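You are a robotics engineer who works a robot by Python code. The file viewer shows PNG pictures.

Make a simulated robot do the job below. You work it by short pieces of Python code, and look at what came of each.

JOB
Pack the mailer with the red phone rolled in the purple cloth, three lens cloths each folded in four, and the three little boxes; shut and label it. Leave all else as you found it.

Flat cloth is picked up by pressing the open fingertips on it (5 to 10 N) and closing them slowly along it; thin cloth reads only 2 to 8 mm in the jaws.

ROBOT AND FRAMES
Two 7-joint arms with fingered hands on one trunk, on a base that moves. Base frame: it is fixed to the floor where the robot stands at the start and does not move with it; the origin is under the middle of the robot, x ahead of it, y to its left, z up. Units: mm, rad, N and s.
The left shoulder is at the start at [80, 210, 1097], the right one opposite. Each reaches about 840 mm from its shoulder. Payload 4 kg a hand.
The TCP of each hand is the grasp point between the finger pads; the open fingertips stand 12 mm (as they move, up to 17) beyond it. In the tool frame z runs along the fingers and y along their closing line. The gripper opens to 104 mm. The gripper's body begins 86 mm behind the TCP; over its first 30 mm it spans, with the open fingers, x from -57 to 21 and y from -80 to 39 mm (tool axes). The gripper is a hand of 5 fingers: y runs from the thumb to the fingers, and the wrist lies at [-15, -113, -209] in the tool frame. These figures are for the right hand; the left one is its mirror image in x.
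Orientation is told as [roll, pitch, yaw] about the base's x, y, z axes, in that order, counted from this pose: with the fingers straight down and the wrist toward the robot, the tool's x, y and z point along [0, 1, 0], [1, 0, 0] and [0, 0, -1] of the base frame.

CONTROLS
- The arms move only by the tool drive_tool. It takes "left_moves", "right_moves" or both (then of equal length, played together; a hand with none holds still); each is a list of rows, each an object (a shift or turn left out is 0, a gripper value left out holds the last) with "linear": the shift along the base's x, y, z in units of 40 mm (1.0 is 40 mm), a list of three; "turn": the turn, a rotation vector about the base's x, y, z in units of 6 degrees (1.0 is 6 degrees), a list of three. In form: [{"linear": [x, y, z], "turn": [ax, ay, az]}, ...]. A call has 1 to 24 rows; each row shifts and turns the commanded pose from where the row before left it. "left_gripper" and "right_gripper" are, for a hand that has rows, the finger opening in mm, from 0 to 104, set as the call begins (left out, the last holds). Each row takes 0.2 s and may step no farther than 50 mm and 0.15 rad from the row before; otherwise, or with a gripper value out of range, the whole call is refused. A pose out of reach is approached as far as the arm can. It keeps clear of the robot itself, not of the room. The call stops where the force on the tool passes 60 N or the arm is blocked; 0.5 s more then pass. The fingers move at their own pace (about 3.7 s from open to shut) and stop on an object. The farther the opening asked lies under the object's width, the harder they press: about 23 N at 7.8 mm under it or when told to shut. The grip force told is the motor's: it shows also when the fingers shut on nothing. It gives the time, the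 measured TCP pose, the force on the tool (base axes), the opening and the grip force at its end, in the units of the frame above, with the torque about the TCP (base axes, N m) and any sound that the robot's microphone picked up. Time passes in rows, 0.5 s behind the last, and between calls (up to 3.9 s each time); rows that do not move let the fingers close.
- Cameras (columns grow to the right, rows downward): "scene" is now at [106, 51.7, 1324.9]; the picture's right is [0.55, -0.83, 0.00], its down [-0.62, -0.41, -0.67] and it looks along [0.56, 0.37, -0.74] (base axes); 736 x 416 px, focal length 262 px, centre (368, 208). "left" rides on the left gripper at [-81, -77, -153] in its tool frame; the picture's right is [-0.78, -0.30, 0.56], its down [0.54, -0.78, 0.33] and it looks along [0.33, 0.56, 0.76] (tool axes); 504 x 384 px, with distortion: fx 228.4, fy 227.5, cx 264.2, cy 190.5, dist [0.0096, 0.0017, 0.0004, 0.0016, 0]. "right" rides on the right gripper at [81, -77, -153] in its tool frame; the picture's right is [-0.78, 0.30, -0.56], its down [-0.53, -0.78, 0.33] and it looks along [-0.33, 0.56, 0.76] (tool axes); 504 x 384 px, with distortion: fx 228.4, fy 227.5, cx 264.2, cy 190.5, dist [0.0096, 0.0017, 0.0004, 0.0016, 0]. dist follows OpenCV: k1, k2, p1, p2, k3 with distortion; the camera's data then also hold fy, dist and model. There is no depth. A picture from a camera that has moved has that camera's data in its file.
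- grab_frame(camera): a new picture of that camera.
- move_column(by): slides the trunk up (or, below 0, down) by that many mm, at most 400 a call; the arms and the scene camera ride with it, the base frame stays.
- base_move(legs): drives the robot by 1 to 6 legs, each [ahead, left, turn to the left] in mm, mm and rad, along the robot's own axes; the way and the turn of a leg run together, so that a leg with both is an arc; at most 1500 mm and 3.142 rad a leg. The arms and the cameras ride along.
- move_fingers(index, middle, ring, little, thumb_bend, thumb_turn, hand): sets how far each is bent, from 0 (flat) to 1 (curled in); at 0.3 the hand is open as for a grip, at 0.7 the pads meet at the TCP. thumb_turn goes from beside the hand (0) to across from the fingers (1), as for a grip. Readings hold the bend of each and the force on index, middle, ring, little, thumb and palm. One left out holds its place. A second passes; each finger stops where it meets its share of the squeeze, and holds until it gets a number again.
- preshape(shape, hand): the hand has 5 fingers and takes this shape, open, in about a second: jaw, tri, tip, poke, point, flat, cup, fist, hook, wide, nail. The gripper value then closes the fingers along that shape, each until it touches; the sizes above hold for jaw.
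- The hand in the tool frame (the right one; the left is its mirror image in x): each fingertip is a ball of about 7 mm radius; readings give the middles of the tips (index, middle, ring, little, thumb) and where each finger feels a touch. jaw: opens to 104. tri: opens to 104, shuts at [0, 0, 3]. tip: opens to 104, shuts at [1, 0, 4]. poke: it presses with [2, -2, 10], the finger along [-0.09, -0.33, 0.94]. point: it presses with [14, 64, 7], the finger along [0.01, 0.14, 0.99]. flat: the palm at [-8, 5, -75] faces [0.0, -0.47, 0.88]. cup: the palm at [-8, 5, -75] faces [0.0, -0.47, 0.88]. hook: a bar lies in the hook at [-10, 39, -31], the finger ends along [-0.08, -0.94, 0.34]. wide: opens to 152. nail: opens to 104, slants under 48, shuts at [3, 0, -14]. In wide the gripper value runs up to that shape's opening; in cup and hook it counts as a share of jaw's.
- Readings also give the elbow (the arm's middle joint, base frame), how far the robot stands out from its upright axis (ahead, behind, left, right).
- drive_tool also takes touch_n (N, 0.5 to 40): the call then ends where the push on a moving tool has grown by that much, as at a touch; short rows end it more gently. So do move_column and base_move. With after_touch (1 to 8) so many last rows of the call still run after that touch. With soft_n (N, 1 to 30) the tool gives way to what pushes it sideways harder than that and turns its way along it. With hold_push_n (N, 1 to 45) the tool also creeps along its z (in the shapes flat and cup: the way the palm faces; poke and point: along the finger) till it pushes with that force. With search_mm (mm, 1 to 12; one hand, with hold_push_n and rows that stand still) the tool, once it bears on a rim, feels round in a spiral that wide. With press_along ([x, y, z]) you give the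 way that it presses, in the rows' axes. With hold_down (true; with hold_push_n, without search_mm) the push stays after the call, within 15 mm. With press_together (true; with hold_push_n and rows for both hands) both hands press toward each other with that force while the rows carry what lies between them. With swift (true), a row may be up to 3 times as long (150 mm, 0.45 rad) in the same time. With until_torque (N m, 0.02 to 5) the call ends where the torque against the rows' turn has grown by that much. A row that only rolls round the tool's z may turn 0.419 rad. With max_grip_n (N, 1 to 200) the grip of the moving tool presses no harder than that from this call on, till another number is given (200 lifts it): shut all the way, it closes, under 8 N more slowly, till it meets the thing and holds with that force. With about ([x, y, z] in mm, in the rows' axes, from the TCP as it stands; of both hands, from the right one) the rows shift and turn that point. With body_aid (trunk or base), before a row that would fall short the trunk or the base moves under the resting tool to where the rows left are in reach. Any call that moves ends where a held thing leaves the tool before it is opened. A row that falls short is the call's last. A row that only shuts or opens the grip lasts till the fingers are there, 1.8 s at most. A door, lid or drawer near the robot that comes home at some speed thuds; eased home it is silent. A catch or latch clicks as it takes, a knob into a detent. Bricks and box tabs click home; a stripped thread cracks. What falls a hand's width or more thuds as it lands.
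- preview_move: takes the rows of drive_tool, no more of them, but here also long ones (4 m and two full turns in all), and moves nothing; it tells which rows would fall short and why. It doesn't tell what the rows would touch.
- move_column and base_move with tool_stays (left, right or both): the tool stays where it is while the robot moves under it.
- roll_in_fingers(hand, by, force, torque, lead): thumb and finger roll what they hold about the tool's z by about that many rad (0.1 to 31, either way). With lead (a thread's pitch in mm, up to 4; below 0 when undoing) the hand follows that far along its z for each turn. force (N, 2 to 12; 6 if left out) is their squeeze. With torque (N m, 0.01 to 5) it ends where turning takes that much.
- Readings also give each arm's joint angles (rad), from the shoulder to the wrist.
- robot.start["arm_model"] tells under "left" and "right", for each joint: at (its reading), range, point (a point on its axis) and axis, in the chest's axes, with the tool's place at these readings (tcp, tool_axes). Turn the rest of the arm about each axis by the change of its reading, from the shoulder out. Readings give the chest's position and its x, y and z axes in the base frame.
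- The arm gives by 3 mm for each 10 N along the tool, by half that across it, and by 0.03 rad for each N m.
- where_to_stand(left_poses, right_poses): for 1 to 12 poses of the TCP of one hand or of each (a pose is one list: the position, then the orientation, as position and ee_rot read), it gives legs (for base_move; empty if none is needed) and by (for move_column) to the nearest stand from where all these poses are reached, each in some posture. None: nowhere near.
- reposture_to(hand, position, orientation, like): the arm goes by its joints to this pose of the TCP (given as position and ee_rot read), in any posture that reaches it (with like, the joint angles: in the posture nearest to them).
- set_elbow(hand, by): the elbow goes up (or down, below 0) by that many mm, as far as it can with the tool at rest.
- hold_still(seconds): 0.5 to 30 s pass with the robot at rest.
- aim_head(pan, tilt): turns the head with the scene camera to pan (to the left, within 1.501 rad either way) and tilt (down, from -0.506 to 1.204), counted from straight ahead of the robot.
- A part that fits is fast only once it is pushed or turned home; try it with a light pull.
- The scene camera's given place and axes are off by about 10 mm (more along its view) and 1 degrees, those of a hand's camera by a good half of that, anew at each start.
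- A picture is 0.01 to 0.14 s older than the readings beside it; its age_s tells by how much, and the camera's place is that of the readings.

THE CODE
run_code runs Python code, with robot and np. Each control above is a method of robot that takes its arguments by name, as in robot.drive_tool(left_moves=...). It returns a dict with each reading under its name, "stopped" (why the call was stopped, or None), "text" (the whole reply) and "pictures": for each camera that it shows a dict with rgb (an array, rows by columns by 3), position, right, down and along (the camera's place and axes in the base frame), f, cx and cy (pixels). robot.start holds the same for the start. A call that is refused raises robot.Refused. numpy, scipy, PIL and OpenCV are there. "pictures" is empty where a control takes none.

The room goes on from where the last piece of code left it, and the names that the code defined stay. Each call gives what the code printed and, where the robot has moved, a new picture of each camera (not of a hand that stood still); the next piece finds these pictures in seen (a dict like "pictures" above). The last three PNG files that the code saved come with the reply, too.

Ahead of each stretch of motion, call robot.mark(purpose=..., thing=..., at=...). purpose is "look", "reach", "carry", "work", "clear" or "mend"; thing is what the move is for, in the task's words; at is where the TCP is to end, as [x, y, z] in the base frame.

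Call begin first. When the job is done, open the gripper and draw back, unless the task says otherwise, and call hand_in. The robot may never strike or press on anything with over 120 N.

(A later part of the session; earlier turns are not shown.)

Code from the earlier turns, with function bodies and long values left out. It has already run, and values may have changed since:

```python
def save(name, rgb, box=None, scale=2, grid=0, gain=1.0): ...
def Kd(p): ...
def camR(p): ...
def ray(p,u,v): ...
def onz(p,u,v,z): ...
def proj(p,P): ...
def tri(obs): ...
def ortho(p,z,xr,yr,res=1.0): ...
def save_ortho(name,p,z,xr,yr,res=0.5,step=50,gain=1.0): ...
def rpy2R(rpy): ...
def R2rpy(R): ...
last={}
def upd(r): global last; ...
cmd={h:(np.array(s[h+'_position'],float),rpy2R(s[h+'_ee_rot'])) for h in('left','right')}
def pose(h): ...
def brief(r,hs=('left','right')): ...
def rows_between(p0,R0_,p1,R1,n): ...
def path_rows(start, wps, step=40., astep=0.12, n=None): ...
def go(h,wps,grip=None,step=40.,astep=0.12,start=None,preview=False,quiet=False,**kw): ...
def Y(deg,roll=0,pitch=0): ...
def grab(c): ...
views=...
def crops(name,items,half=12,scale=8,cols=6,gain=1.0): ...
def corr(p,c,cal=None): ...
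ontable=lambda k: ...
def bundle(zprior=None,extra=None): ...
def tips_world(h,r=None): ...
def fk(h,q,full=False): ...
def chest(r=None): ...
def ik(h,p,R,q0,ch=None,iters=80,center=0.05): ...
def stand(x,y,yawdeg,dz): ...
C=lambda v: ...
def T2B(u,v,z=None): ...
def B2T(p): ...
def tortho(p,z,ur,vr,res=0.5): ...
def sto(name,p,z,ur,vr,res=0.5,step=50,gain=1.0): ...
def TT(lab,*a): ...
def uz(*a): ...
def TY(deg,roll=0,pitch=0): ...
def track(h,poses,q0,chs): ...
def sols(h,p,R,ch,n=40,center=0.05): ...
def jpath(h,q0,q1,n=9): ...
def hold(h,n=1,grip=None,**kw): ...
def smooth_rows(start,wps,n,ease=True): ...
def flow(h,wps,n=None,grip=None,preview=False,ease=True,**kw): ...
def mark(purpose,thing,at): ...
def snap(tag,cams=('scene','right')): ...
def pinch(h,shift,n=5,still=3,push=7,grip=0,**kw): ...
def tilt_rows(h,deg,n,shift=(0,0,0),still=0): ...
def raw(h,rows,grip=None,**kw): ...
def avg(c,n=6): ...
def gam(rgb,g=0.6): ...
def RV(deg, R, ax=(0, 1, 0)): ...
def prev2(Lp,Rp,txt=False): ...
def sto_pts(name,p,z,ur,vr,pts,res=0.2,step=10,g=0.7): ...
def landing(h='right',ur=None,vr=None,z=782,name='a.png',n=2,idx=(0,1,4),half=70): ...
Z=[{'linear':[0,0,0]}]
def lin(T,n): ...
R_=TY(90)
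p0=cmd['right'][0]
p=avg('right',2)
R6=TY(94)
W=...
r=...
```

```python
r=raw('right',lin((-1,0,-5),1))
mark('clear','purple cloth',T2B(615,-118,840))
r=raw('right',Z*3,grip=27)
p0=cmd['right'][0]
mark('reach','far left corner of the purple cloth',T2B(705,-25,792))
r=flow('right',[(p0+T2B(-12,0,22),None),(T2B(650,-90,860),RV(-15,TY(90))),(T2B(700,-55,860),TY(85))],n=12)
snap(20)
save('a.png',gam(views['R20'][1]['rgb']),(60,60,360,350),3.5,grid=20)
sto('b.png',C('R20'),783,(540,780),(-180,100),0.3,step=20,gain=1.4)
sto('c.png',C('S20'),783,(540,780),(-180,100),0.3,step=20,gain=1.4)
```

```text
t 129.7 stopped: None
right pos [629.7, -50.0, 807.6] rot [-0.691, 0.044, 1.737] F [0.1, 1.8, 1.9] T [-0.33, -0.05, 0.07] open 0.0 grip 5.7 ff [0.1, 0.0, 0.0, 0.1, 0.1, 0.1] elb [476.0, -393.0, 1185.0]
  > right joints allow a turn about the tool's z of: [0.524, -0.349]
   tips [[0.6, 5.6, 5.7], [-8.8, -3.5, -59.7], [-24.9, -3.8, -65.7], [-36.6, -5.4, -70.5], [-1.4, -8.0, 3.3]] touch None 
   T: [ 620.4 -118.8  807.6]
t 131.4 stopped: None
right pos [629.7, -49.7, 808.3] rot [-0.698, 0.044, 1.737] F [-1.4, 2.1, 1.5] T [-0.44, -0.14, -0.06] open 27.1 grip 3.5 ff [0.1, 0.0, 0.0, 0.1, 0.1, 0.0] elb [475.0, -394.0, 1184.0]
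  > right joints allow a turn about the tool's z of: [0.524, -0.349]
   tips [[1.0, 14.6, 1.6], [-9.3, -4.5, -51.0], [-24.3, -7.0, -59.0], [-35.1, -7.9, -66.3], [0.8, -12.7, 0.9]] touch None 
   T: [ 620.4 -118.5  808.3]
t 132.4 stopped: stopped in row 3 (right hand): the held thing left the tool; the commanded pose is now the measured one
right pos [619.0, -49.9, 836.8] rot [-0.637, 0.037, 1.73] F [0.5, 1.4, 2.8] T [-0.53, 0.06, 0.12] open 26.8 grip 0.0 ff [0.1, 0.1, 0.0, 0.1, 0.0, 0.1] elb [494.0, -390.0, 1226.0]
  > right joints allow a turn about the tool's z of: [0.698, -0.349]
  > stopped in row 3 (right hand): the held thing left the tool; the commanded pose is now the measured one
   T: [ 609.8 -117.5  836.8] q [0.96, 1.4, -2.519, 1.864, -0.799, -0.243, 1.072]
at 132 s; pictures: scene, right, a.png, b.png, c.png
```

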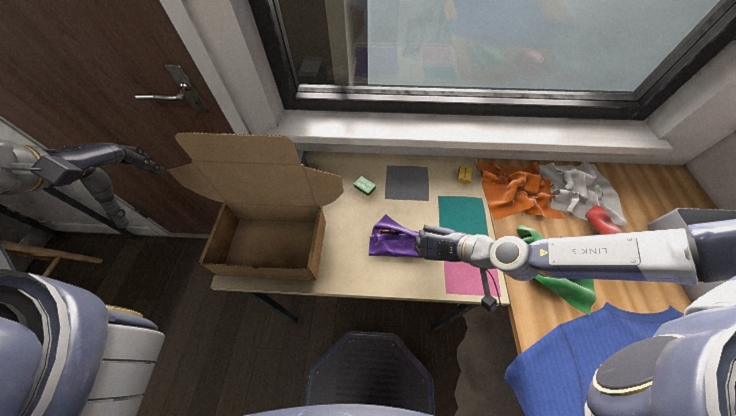

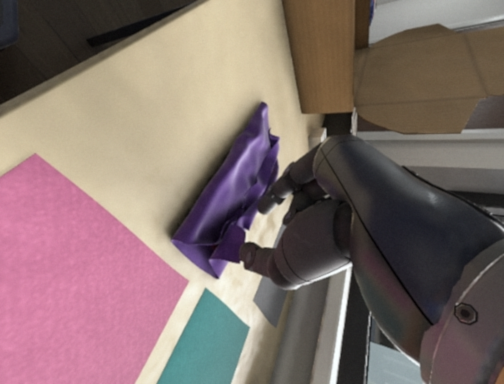

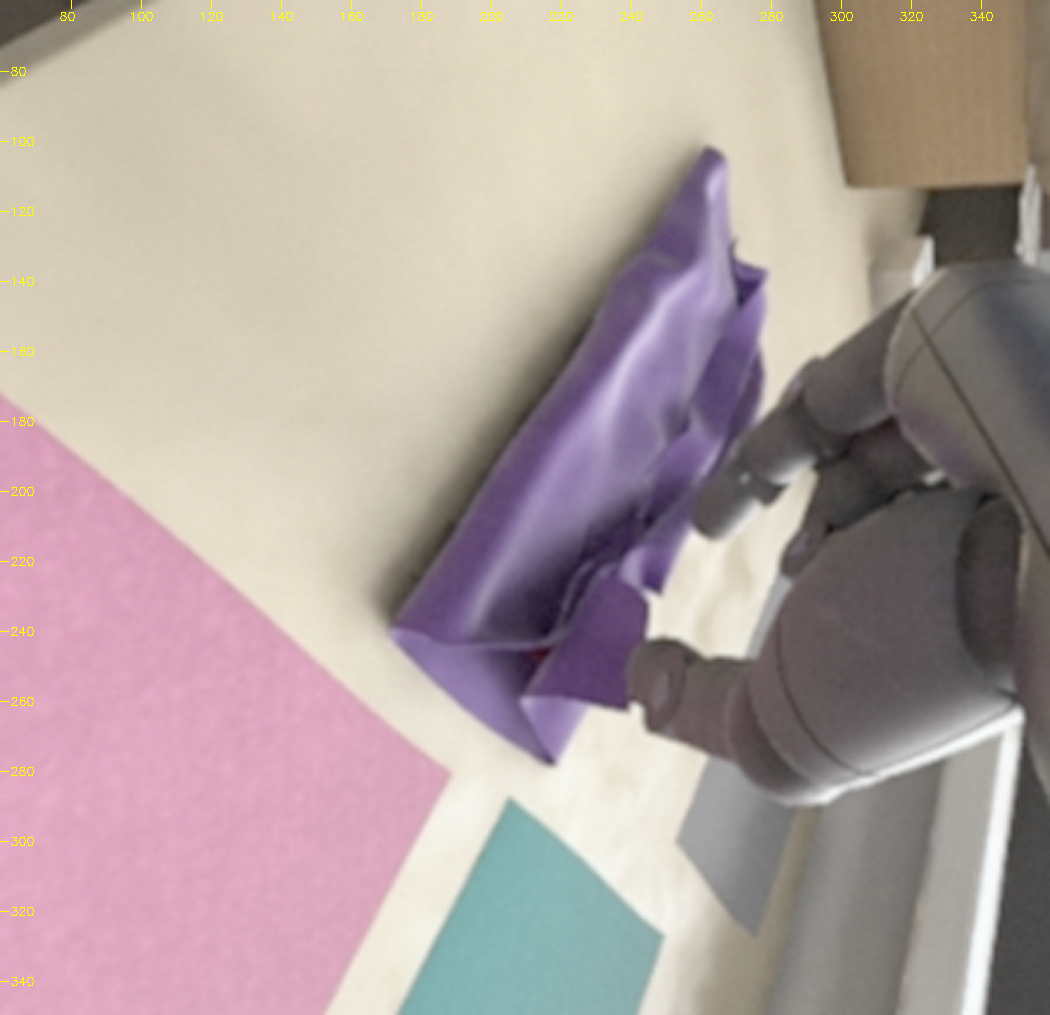

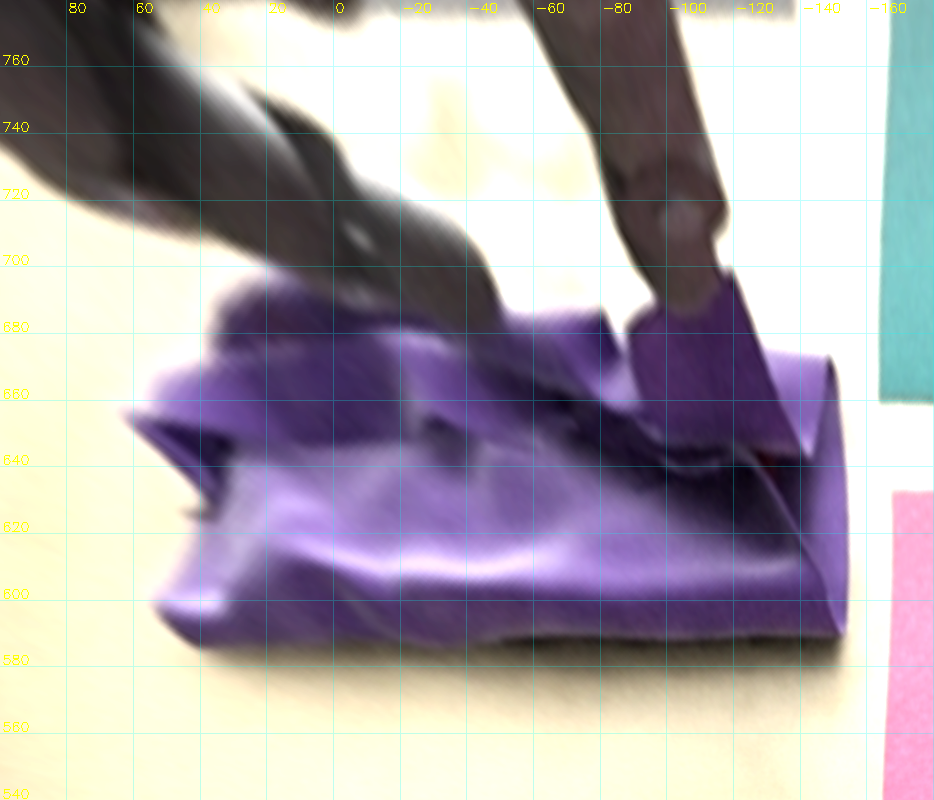

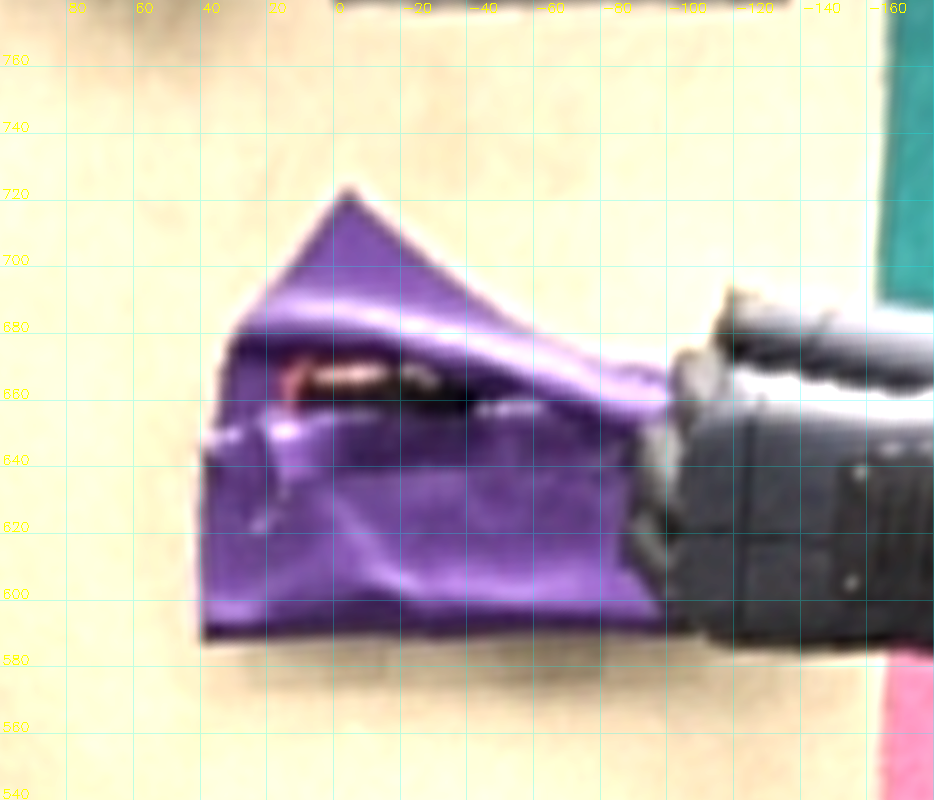

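```python
r=flow('right',[(T2B(650,-90,862),RV(-15,TY(88))),(T2B(705,-50,860),TY(80))],n=9)
snap(21)
save('a.png',gam(views['R21'][1]['rgb']),(40,60,340,350),3.5,grid=20)
sto('b.png',C('R21'),783,(540,780),(-180,100),0.3,step=20,gain=1.4)
sto('c.png',C('S21'),783,(540,780),(-180,100),0.3,step=20,gain=1.4)
```

```text
t 134.7 stopped: None
right pos [706.0, 28.5, 859.8] rot [-0.005, 0.003, 1.506] F [-1.6, -0.4, 2.6] T [-0.33, -0.21, -0.06] open 27.1 grip 0.1 ff [0.0, 0.1, 0.0, 0.0, 0.0, 0.1] elb [589.0, -255.0, 1288.0]
  > right joints allow a turn about the tool's z of: [3.665, -5.934]
   T: [704.9 -49.1 859.8] q [0.396, 1.611, -2.414, 1.304, -0.216, 0.436, 1.623]
at 135 s; pictures: scene, right, a.png, b.png, c.png
```

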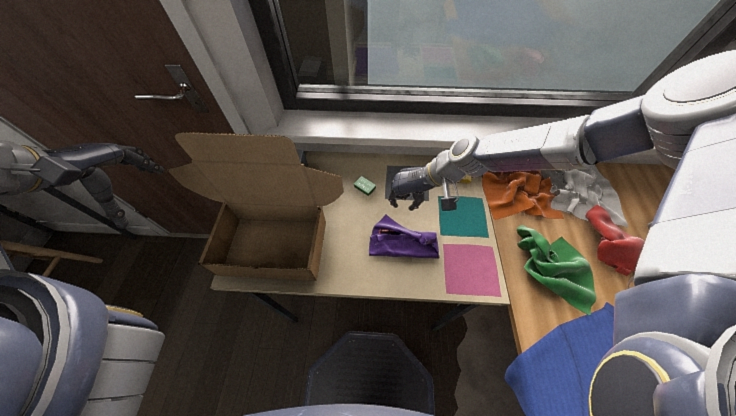

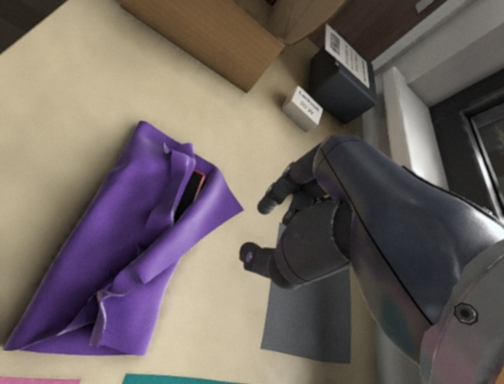

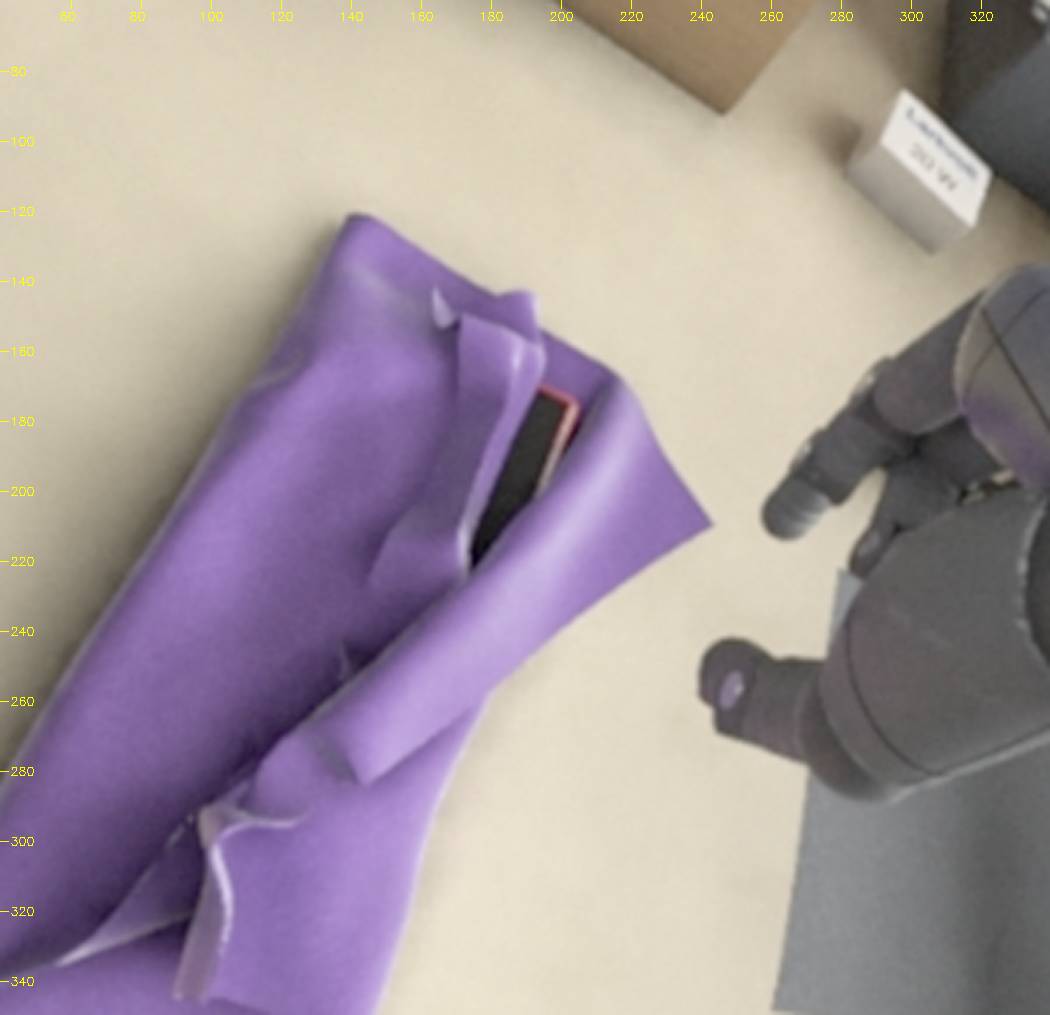

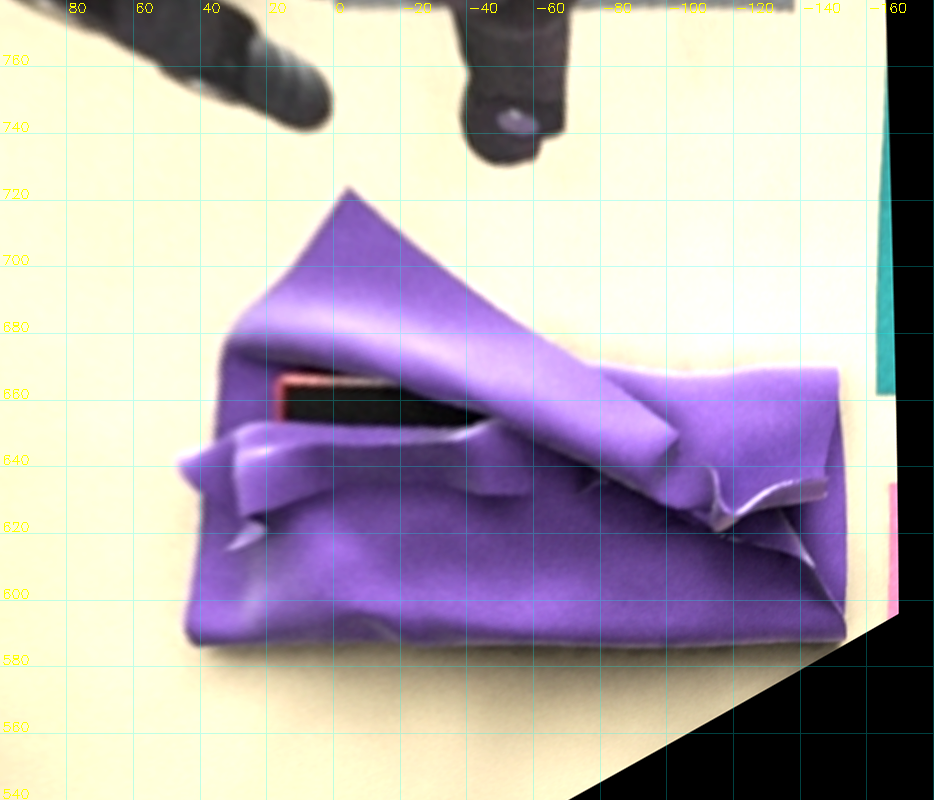

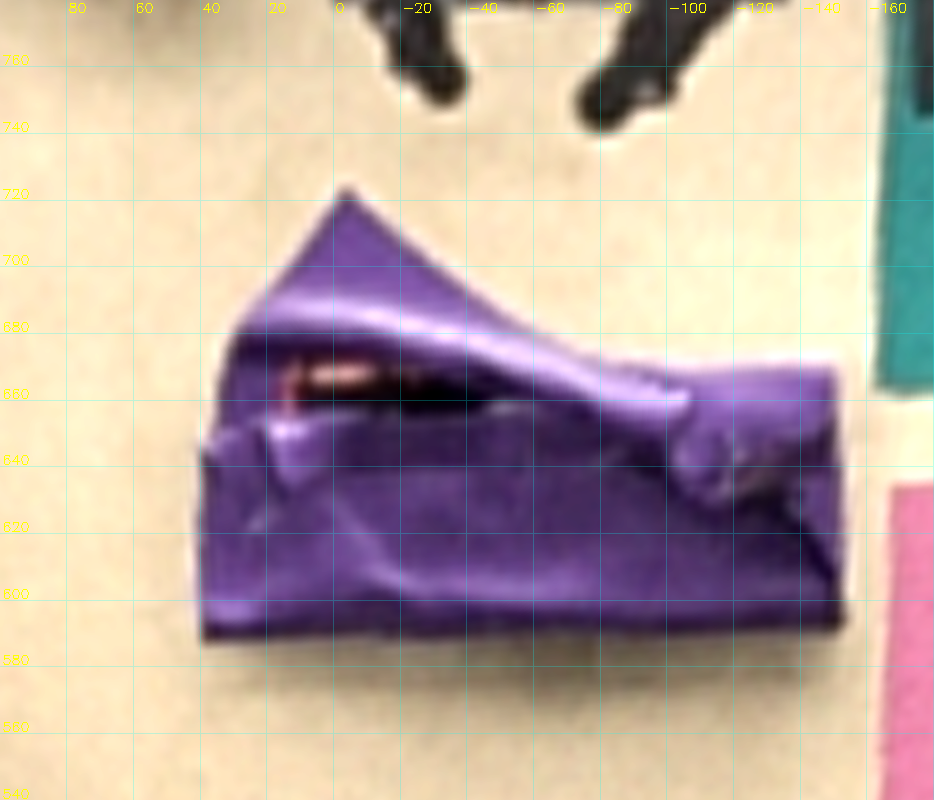

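```python
R_=TY(48)
W=[(T2B(701,-22,828),TY(53)),(T2B(700,-19,806),R_)]
if flow('right',W,n=8,preview=True):
    r=flow('right',W,n=8,grip=28)
    print(r['right_fingertips'],B2T(tips_world('right')))
    landing(half=50,idx=(0,4))
```

```text
8 rows, max step 14 mm 0.083 rad: every row is in reach
t 137.5 stopped: None
right pos [698.7, 58.3, 806.5] rot [-0.005, -0.002, 0.948] F [0.1, 0.7, -0.7] T [-0.22, -0.05, 0.11] open 27.1 grip 0.0 ff [0.0, 0.0, 0.0, 0.1, 0.0, 0.0] elb [602.0, -208.0, 1265.0]
  > right joints allow a turn about the tool's z of: [3.142, -1.92]
   T: [700.9 -18.7 806.5] q [0.241, 1.531, -2.543, 1.414, 0.019, -0.169, 1.927]
[[1.1, 20.4, 4.1], [-8.0, -3.6, -47.1], [-25.5, -6.9, -55.9], [-35.7, -8.3, -61.3], [0.3, -21.0, 3.7]] [[713.7  -2.8 802.4]
 [704.2 -26.7 853.6]
 [714.9 -40.8 862.5]
 [721.6 -48.7 868. ]
 [686.6 -34.1 802.8]]
at 138 s; pictures: scene, right, a.png
```

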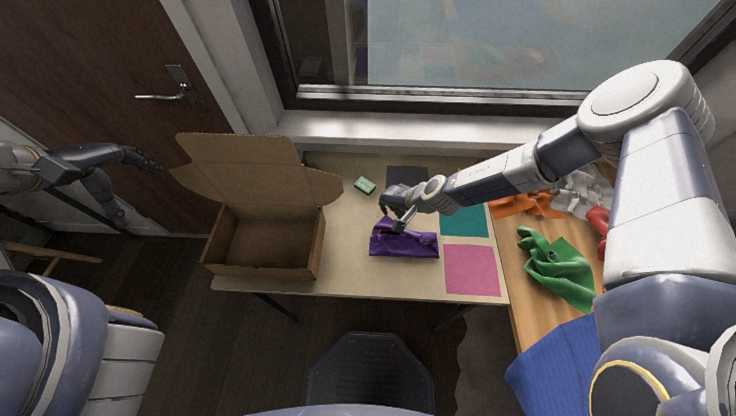

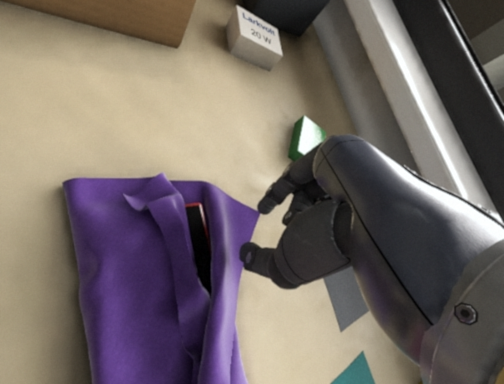

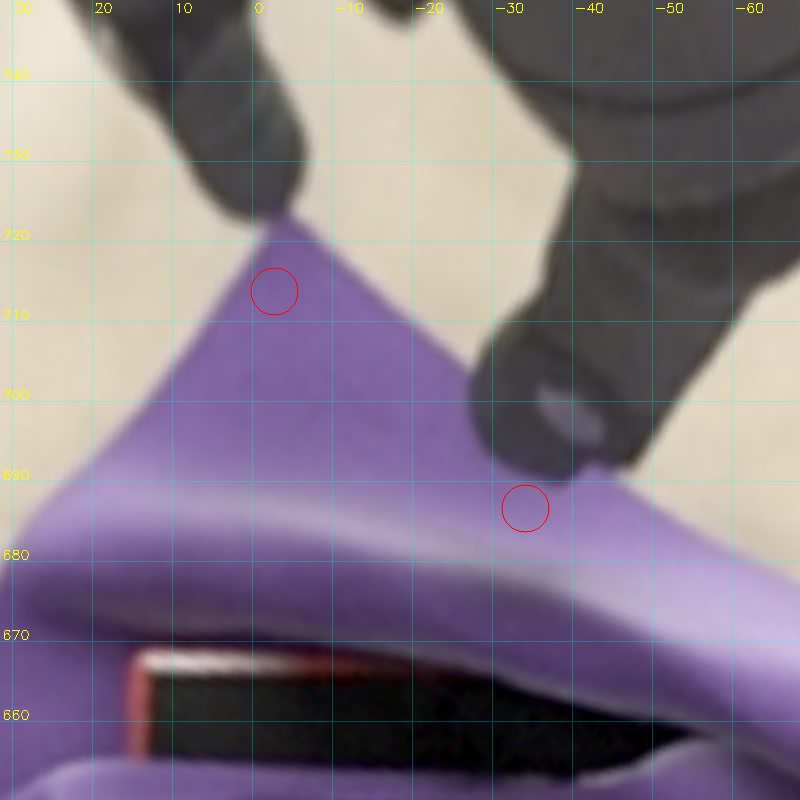

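```python
mark('work','lay the far left corner of the purple cloth over the phone',T2B(618,8,812))
r=raw('right',lin((0.5,-0.5,-12),3)+Z*3,hold_push_n=7)
p=avg('right',2); save('a.png',gam(p['rgb']),(160,130,340,310),4,grid=20)
r=raw('right',Z+lin((-5,-5.5,0),7)+Z,grip=0,hold_push_n=7,max_grip_n=6)
p=avg('right',2); save('b.png',gam(p['rgb']),(160,130,340,310),4,grid=20)
p0=cmd['right'][0]
r=go('right',[(p0+T2B(-1,2,20),None,3)])
print(r['right_fingertips'])
p=avg('right',2); save('c.png',gam(p['rgb']),(160,130,340,310),4,grid=20)
```

```text
t 139.2 stopped: None
right pos [699.0, 58.5, 792.5] rot [-0.005, -0.005, 0.951] F [-3.5, 0.2, 6.0] T [0.2, -0.24, -0.02] open 26.8 grip 0.0 ff [4.6, 0.0, 0.1, 0.1, 0.0, 0.1] elb [602.0, -211.0, 1248.0]
  > right joints allow a turn about the tool's z of: [2.967, -1.745]
   tips [[-0.1, 19.0, 3.5], [-8.0, -3.6, -47.1], [-25.5, -6.9, -55.9], [-35.7, -8.3, -61.3], [0.1, -22.1, 2.3]] touch [[2.3, 22.1, 12.3], None, None, None, None] 
   T: [701.2 -18.6 792.5]
t 142.5 stopped: None
right pos [695.7, 52.0, 792.8] rot [-0.004, 0.0, 0.948] F [1.5, 3.4, 7.3] T [-0.42, 0.17, 0.09] open 0.0 grip 6.2 ff [0.0, 0.0, 0.1, 0.1, 1.7, 0.0] elb [601.0, -217.0, 1250.0]
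  > right joints allow a turn about the tool's z of: [3.142, -1.92]
   tips [[0.3, 5.2, 4.9], [-8.1, -2.2, -59.3], [-24.1, -5.4, -66.0], [-36.9, -5.2, -70.1], [0.0, -8.3, 3.9]] touch [None, None, None, None, [2.0, -12.1, 13.5]] 
   T: [697.2 -24.7 792.8]
t 143.6 stopped: None
right pos [693.6, 53.1, 809.6] rot [-0.002, 0.003, 0.948] F [0.2, 0.8, 0.9] T [-0.27, 0.06, 0.04] open 0.0 grip 6.1 ff [0.0, 0.0, 0.0, 0.0, 0.1, 0.0] elb [601.0, -214.0, 1268.0]
  > right joints allow a turn about the tool's z of: [3.316, -2.269]
[[0.7, 5.7, 5.9], [-8.1, -2.2, -59.3], [-24.9, -4.4, -64.9], [-36.9, -5.2, -70.1], [0.0, -8.3, 3.9]]
at 144 s; pictures: scene, right, a.png, b.png, c.png
```

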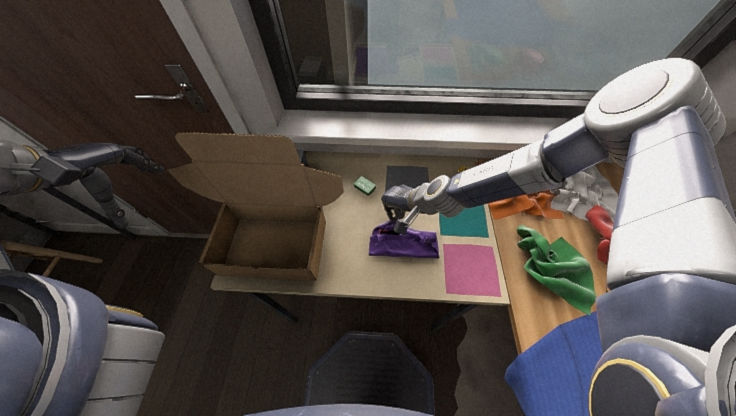

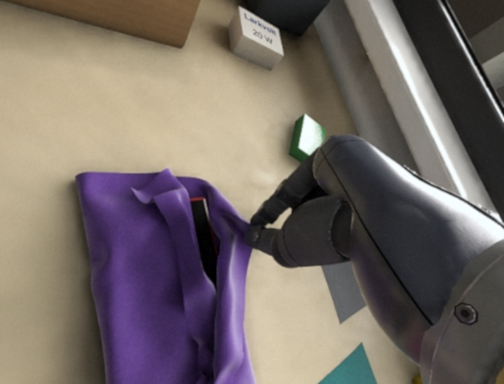

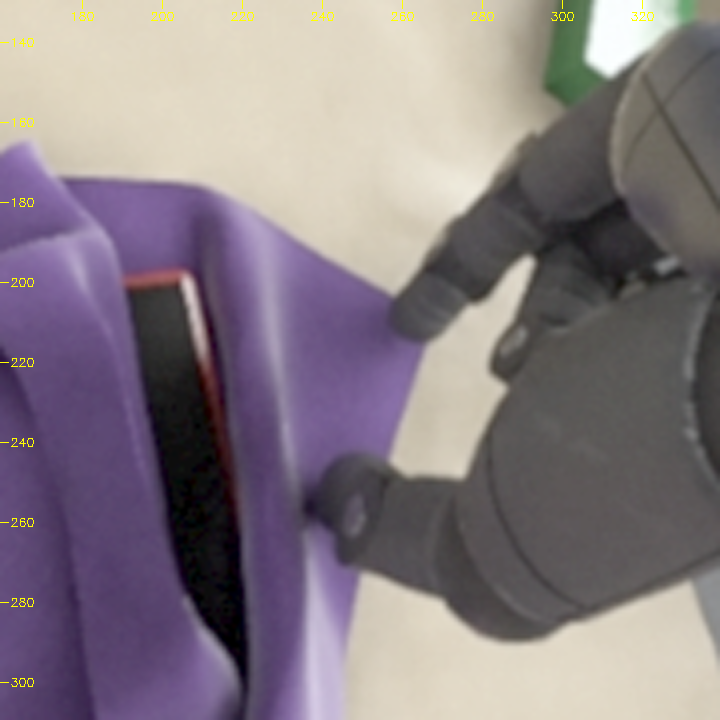

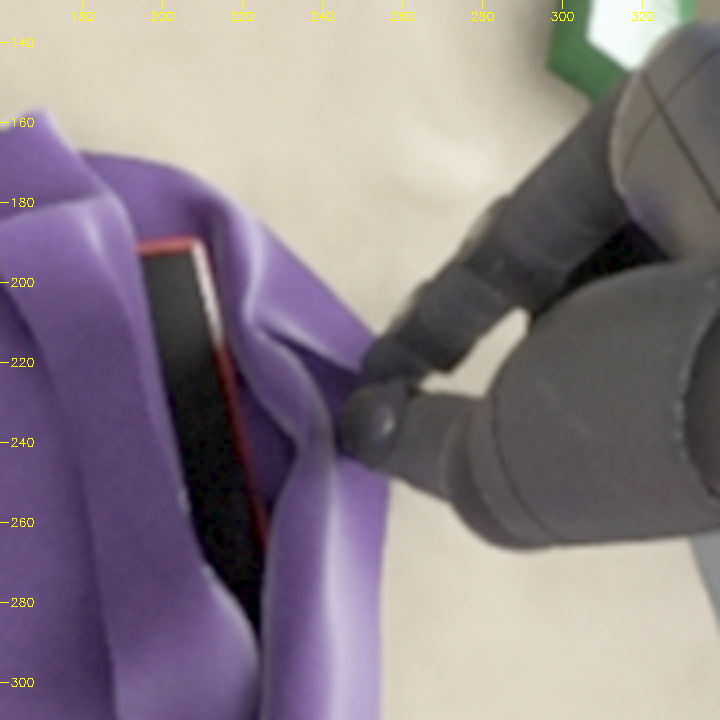

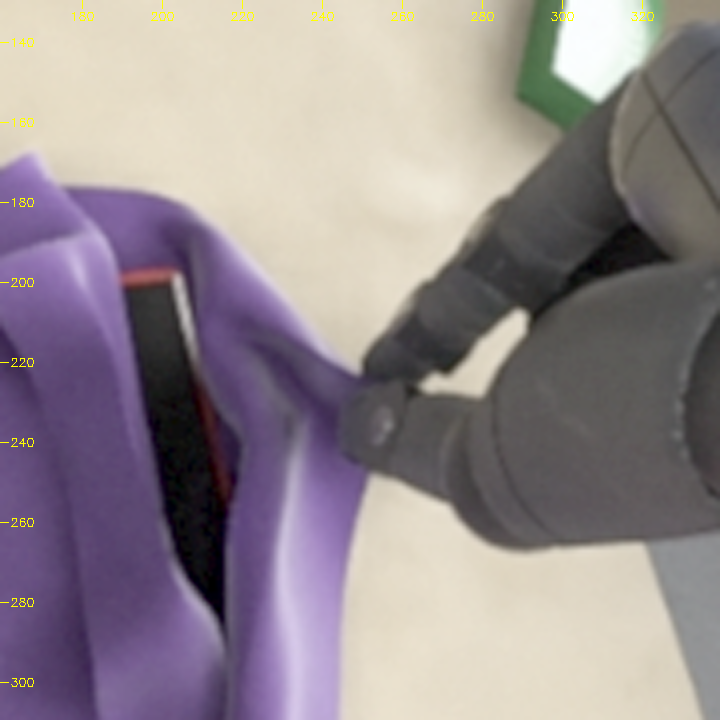

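```python
W=[(T2B(688,-15,832),RV(-5,TY(58))),(T2B(664,-6,848),RV(-18,TY(72))),(T2B(637,1,840),RV(-32,TY(84))),(T2B(615,5,813),RV(-45,TY(90)))]
if flow('right',W,n=14,preview=True):
    r=flow('right',W,n=14)
    snap(22)
    save('a.png',gam(views['R22'][1]['rgb']),(100,100,400,384),3.5,grid=20)
    save('b.png',gam(views['S22'][1]['rgb']),(340,195,460,290),9,grid=10)
```

```text
14 rows, max step 12 mm 0.087 rad: every row is in reach
t 146.7 stopped: None
right pos [609.6, 71.2, 810.4] rot [-0.789, -0.002, 1.684] F [-1.5, 1.3, 2.8] T [-0.54, -0.02, 0.03] open 0.0 grip 6.3 ff [0.0, 0.0, 0.0, 0.0, 0.0, 0.1] elb [552.0, -289.0, 1149.0]
  > right joints allow a turn about the tool's z of: [6.283, -4.014]
   T: [613.7   3.9 810.4] q [0.555, 1.138, -2.485, 1.742, -0.623, -0.695, 0.939]
at 147 s; pictures: scene, right, a.png, b.png
```

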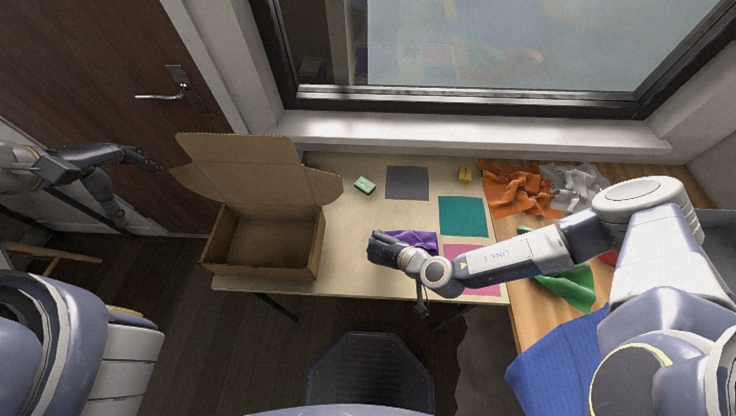

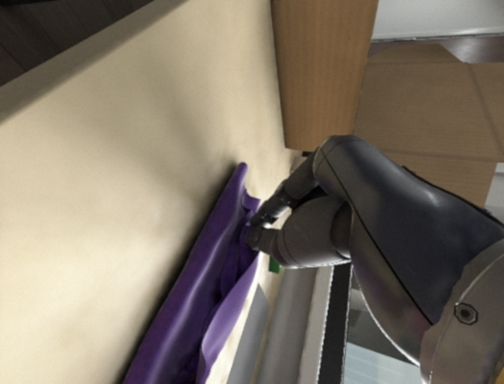

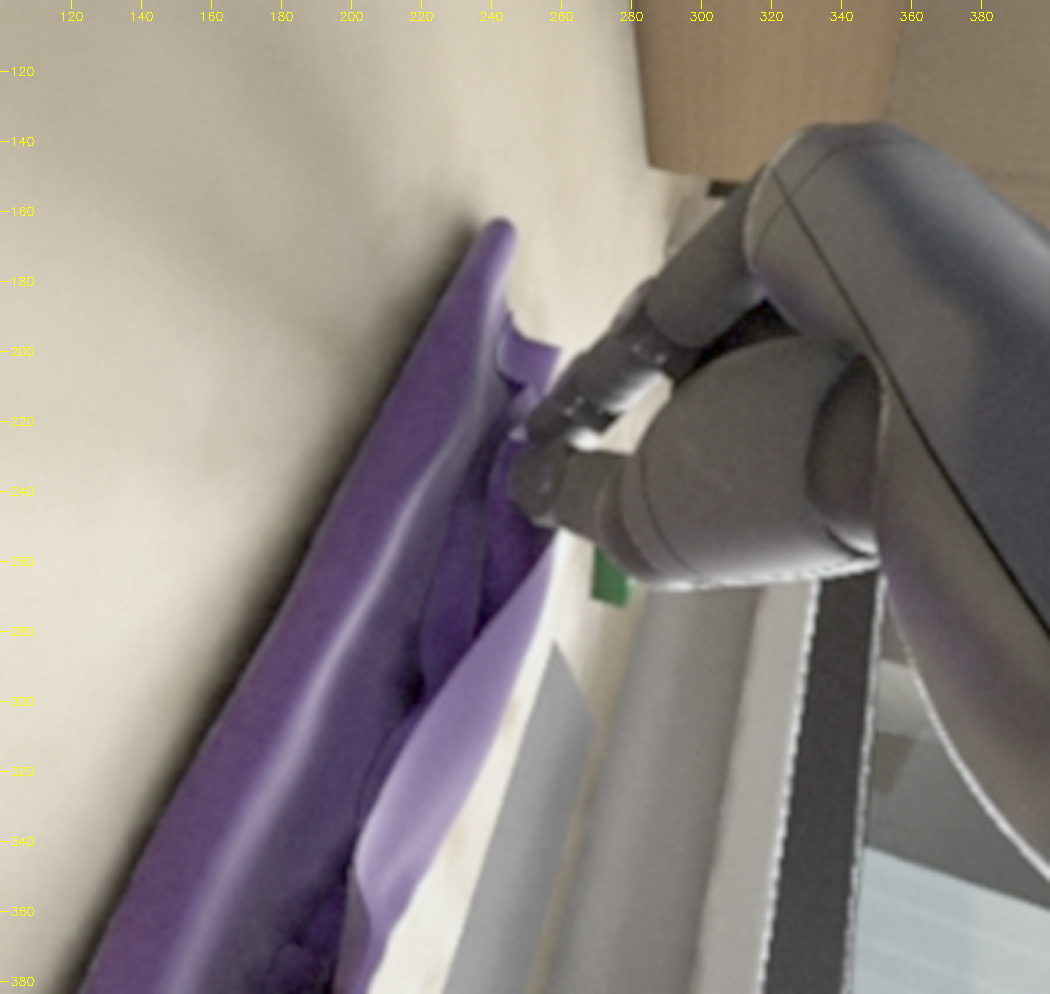

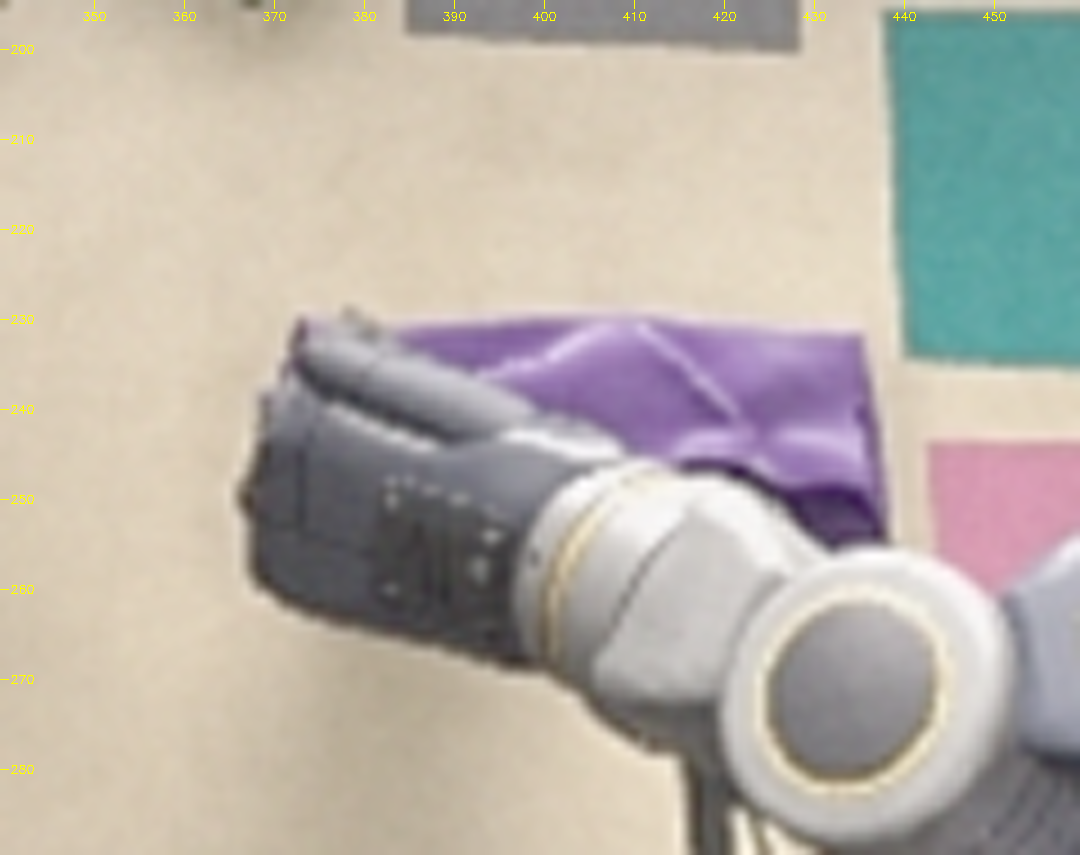

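```python
mark('clear','purple cloth',T2B(540,-240,900))
r=raw('right',Z*4,grip=32)
p0=cmd['right'][0]
W=[(p0+T2B(-14,0,14),None),(T2B(575,-60,865),RV(-25,TY(70))),(T2B(560,-240,900),TY(25))]
if flow('right',W,n=16,preview=True):
    r=flow('right',W,n=16,grip=40)
snap(23)
save('a.png',gam(views['R23'][1]['rgb']),(0,0,300,290),3.5,grid=20)
sto('c.png',C('S23'),790,(540,780),(-180,100),0.3,step=20,gain=1.4)
```

```text
t 148.3 stopped: None
right pos [609.6, 71.3, 810.4] rot [-0.785, -0.002, 1.683] F [-1.7, 1.4, 2.9] T [-0.55, -0.02, 0.02] open 33.4 grip 0.1 ff [0.0, 0.0, 0.0, 0.0, 0.0, 0.0] elb [553.0, -289.0, 1150.0]
  > right joints allow a turn about the tool's z of: [6.283, -4.014]
   tips [[0.3, 22.9, 3.8], [-7.7, -3.6, -46.6], [-25.2, -7.3, -54.7], [-36.8, -7.7, -61.1], [0.4, -24.0, 2.9]] touch None 
   T: [613.7   4.  810.4]
16 rows, max step 23 mm 0.098 rad: every row is in reach
t 152.1 stopped: None
right pos [583.5, -177.2, 899.2] rot [0.0, 0.0, 0.546] F [-2.2, -0.1, 0.2] T [-0.06, -0.17, -0.02] open 39.8 grip 0.0 ff [0.1, 0.0, 0.0, 0.0, 0.0, 0.0] elb [400.0, -435.0, 1326.0]
  > right joints allow a turn about the tool's z of: [2.269, -0.175]
   T: [ 560.5 -240.2  899.2] q [1.311, 1.74, -2.463, 2.124, 0.068, -0.314, 1.473]
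at 152 s; pictures: scene, right, a.png, c.png
```

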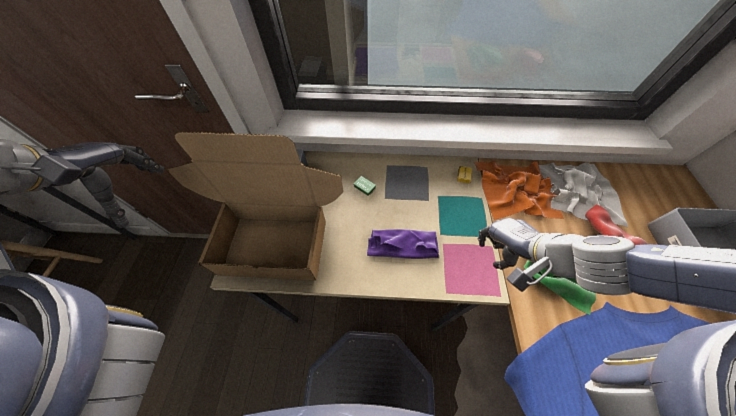

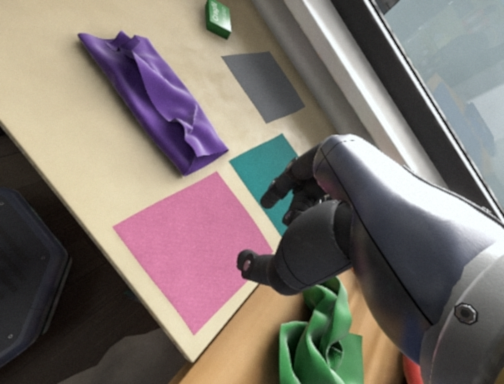

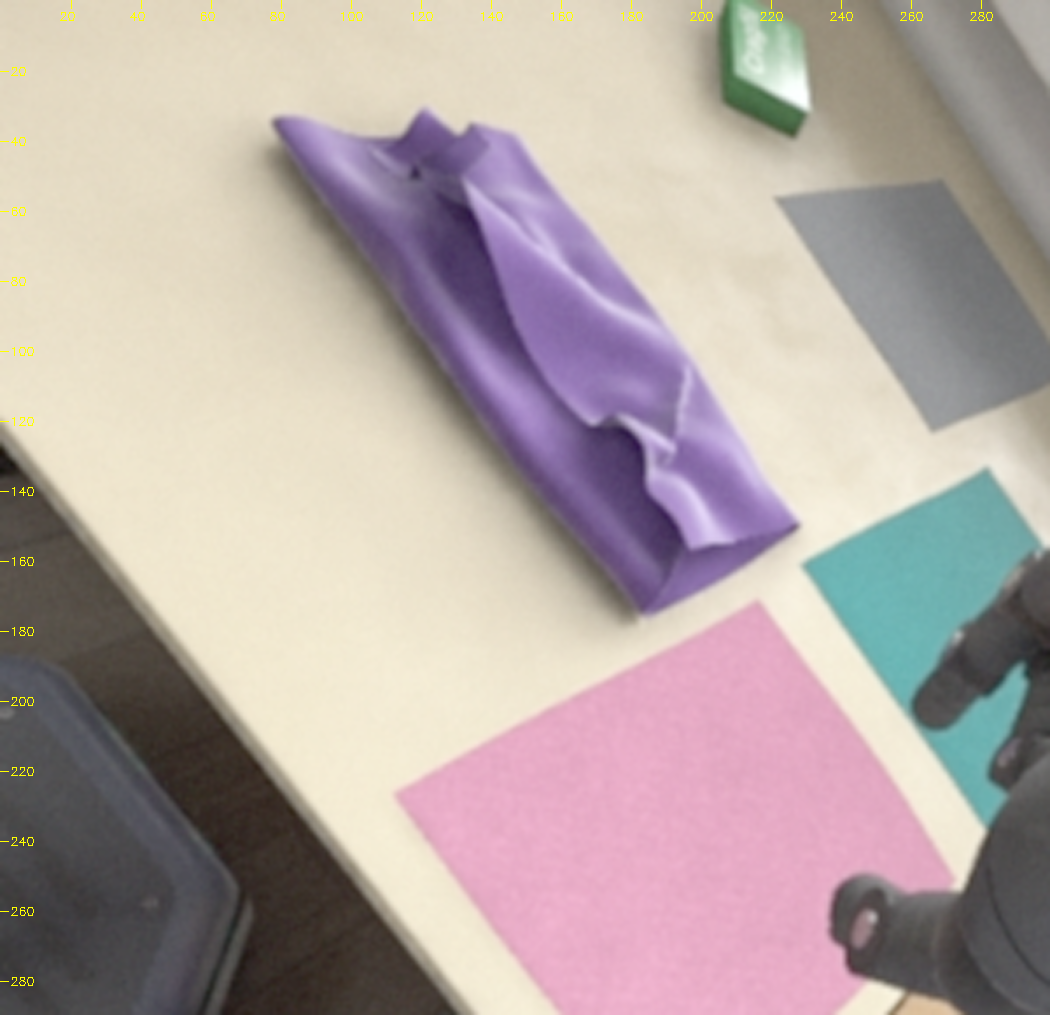

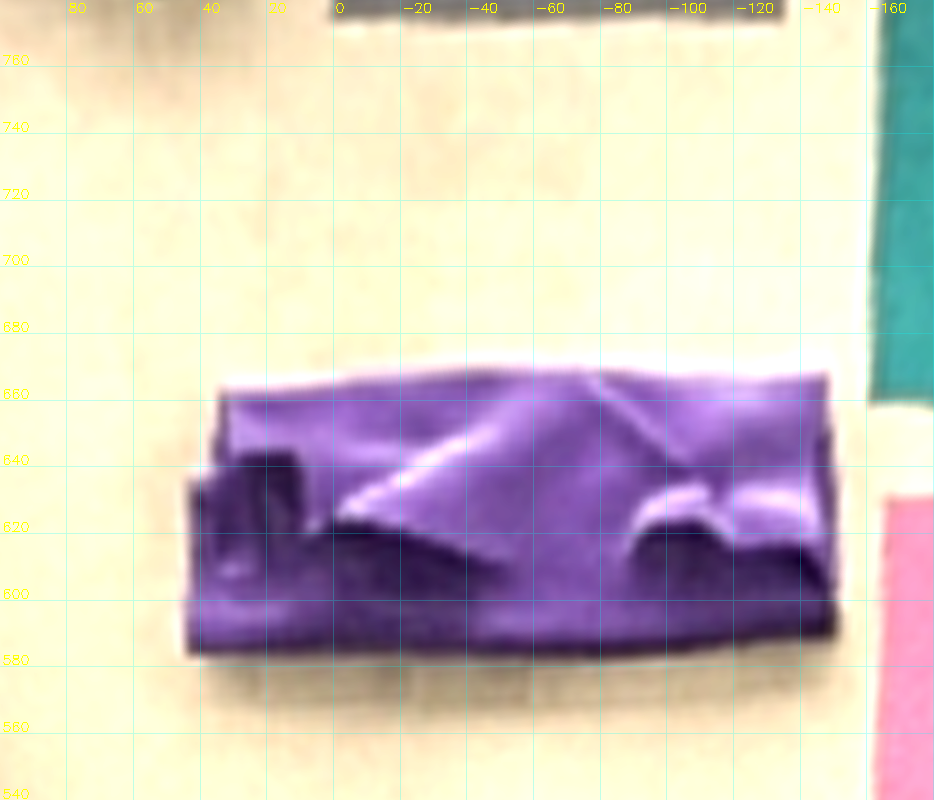

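```python
def flow2(WL,WR,n,gl=None,gr=None,preview=False,ease=True,**kw):
    rl,el,_=smooth_rows(cmd['left'],WL,n,ease); rr,er,_=smooth_rows(cmd['right'],WR,n,ease)
    if preview:
        t=robot.preview_move(left_moves=rl,right_moves=rr)['text']
        mx=max(np.linalg.norm(r['linear']) for r in rl+rr)*40; ma=max(np.linalg.norm(r['turn']) for r in rl+rr)*np.radians(6)
        print('max step %.0f mm %.3f rad:'%(mx,ma),t.split('\n')[0] if 'every row' in t else t); return 'every row' in t
    a=dict(left_moves=rl,right_moves=rr)
    if gl is not None: a['left_gripper']=float(gl)
    if gr is not None: a['right_gripper']=float(gr)
    r=upd(robot.drive_tool(**a,**kw))
    if r['stopped']: cmd['left']=pose('left'); cmd['right']=pose('right')
    else: cmd['left']=el; cmd['right']=er
    brief(r)
    for h in cmd: print('  ',h,'T:',B2T(last[h+'_position']),'q',last[h+'_joint angles'])
    return r
cmd['left']=pose('left')
RO=lambda h,deg,R=None: RV(deg if h=='right' else -deg, TY(0) if R is None else R,(1,0,0))   # roll the wrist outward
print(B2T(RO('right',22)@np.array([-15,-113,-209.])),B2T(RO('right',22)@np.array([81,-77,-153.])),B2T(RO('left',22)@np.array([-81,-77,-153.])))
for h,p,R in(('right',T2B(565,-297,792),RO('right',22)),('right',T2B(730,-297,792),RO('right',22)),('left',T2B(565,-172,792),RO('left',22)),('left',T2B(730,-172,792),RO('left',22)),('left',T2B(627,-60,792),TY(0)),('left',T2B(610,305,796),TY(0)),('left',T2B(552,300,796),TY(-90)),('left',T2B(580,-150,792),TY(-90))):
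    print(h,B2T(p))
    for mg,j,q,el in sols(h,p,R,chest(),14)[:3]: print('   %.2f j%d'%(mg,j),np.round(q,2).tolist(),B2T(el))
WL=[(T2B(545,300,1020),TY(0)),(T2B(580,70,930),TY(0)),(T2B(627,-60,860),TY(0))]
WR=[(T2B(565,-305,870),RO('right',22))]
flow2(WL,WR,18,preview=True)
```

```text
[-113.   -92.2  188.2] [-77.   17.8 172.2] [-77.  -17.8 172.2]
right [ 565. -297.  792.]
   0.70 j2 [-0.76, -0.45, 1.18, 1.64, 1.06, -1.05, -0.5] [ 174.2 -273.8  993.5]
   0.44 j6 [-0.83, 0.28, 1.98, 1.64, 0.48, -1.57, -1.04] [ 335.  -112.2  973.9]
   0.39 j7 [-0.72, -0.41, 1.18, 1.64, -2.11, 1.09, 2.61] [ 179.6 -261.4  987.8]
right [ 730. -297.  792.]
   0.93 j6 [0.92, 0.39, -0.57, 1.19, 0.82, -1.08, -0.44] [ 337.9 -276.3  975.7]
   0.79 j6 [0.33, 0.36, 0.31, 1.19, 0.57, -1.22, -0.63] [ 372.3 -214.1  972.3]
   0.35 j3 [-0.05, 1.24, 2.22, 1.19, 2.49, 1.17, 1.53] [ 573.8 -163.  1173.7]
left [ 565. -172.  792.]
   1.00 j6 [-0.86, 0.24, -0.28, 1.33, -0.45, -1.01, 1.42] [325.9 193.1 964.3]
   0.93 j6 [-0.35, 0.35, -1.0, 1.33, -0.32, -1.07, 1.62] [380.5 212.5 974.9]
   0.56 j2 [1.15, -0.59, -1.65, 1.33, -0.76, -0.69, 0.84] [ 201.7   85.  1010.4]
left [ 730. -172.  792.]
   0.81 j4 [-0.64, 0.6, -0.23, 0.85, -0.21, -0.76, 1.12] [ 413.2  140.8 1001.5]
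   0.81 j4 [-1.03, 0.64, 0.59, 0.85, -0.48, -0.68, 0.79] [ 363.9   80.8 1009.6]
   0.62 j1 [-1.25, 1.05, 1.78, 0.85, -0.93, -0.38, 0.12] [ 352.7  -26.7 1114.6]
left [627. -60. 792.]
   0.80 j6 [-1.04, 0.26, 0.21, 1.37, -0.55, -1.2, 0.92] [313.4 176.6 965.4]
   0.69 j6 [-0.21, 0.36, -0.92, 1.37, -0.3, -1.31, 1.17] [382.9 224.7 975.3]
   0.50 j2 [1.36, -0.65, -1.64, 1.37, -0.95, -0.86, 0.51] [ 230.7   55.4 1021. ]
left [610. 305. 796.]
   0.77 j4 [0.36, -0.17, 0.05, 1.8, 0.29, -1.04, -0.47] [222.  203.  968.2]
   0.77 j4 [-0.57, -0.27, 0.79, 1.8, 0.33, -0.97, -0.23] [202.  267.1 975. ]
   0.44 j3 [-1.11, 0.63, 2.13, 1.8, 0.08, -1.17, -1.21] [ 354.5   55.5 1023.5]
left [552. 300. 796.]
   0.39 j6 [-0.18, 1.22, 2.17, 1.46, 1.96, 1.61, 0.06] [ 566.4  161.4 1169.1]
   0.29 j1 [-1.58, -0.74, 1.45, 1.46, -1.74, 1.42, 1.48] [ 269.2  433.1 1041.3]
   0.08 j6 [1.0, 0.21, -0.5, 1.46, 0.7, -1.92, -1.94] [304.7 272.5 963.6]
left [ 580. -150.  792.]
   1.12 j4 [-0.06, 0.68, -1.23, 1.15, 0.99, -0.88, -0.61] [ 471.5  236.8 1022.7]
   0.90 j6 [-0.43, 0.45, -0.44, 1.15, 0.66, -1.11, -0.85] [395.5 187.7 982.7]
   0.78 j6 [-1.01, 0.46, 0.48, 1.15, 0.36, -1.23, -1.09] [341.8 124.7 983.4]
max step 35 mm 0.035 rad: every row is in reach
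at 152 s; pictures: scene
```

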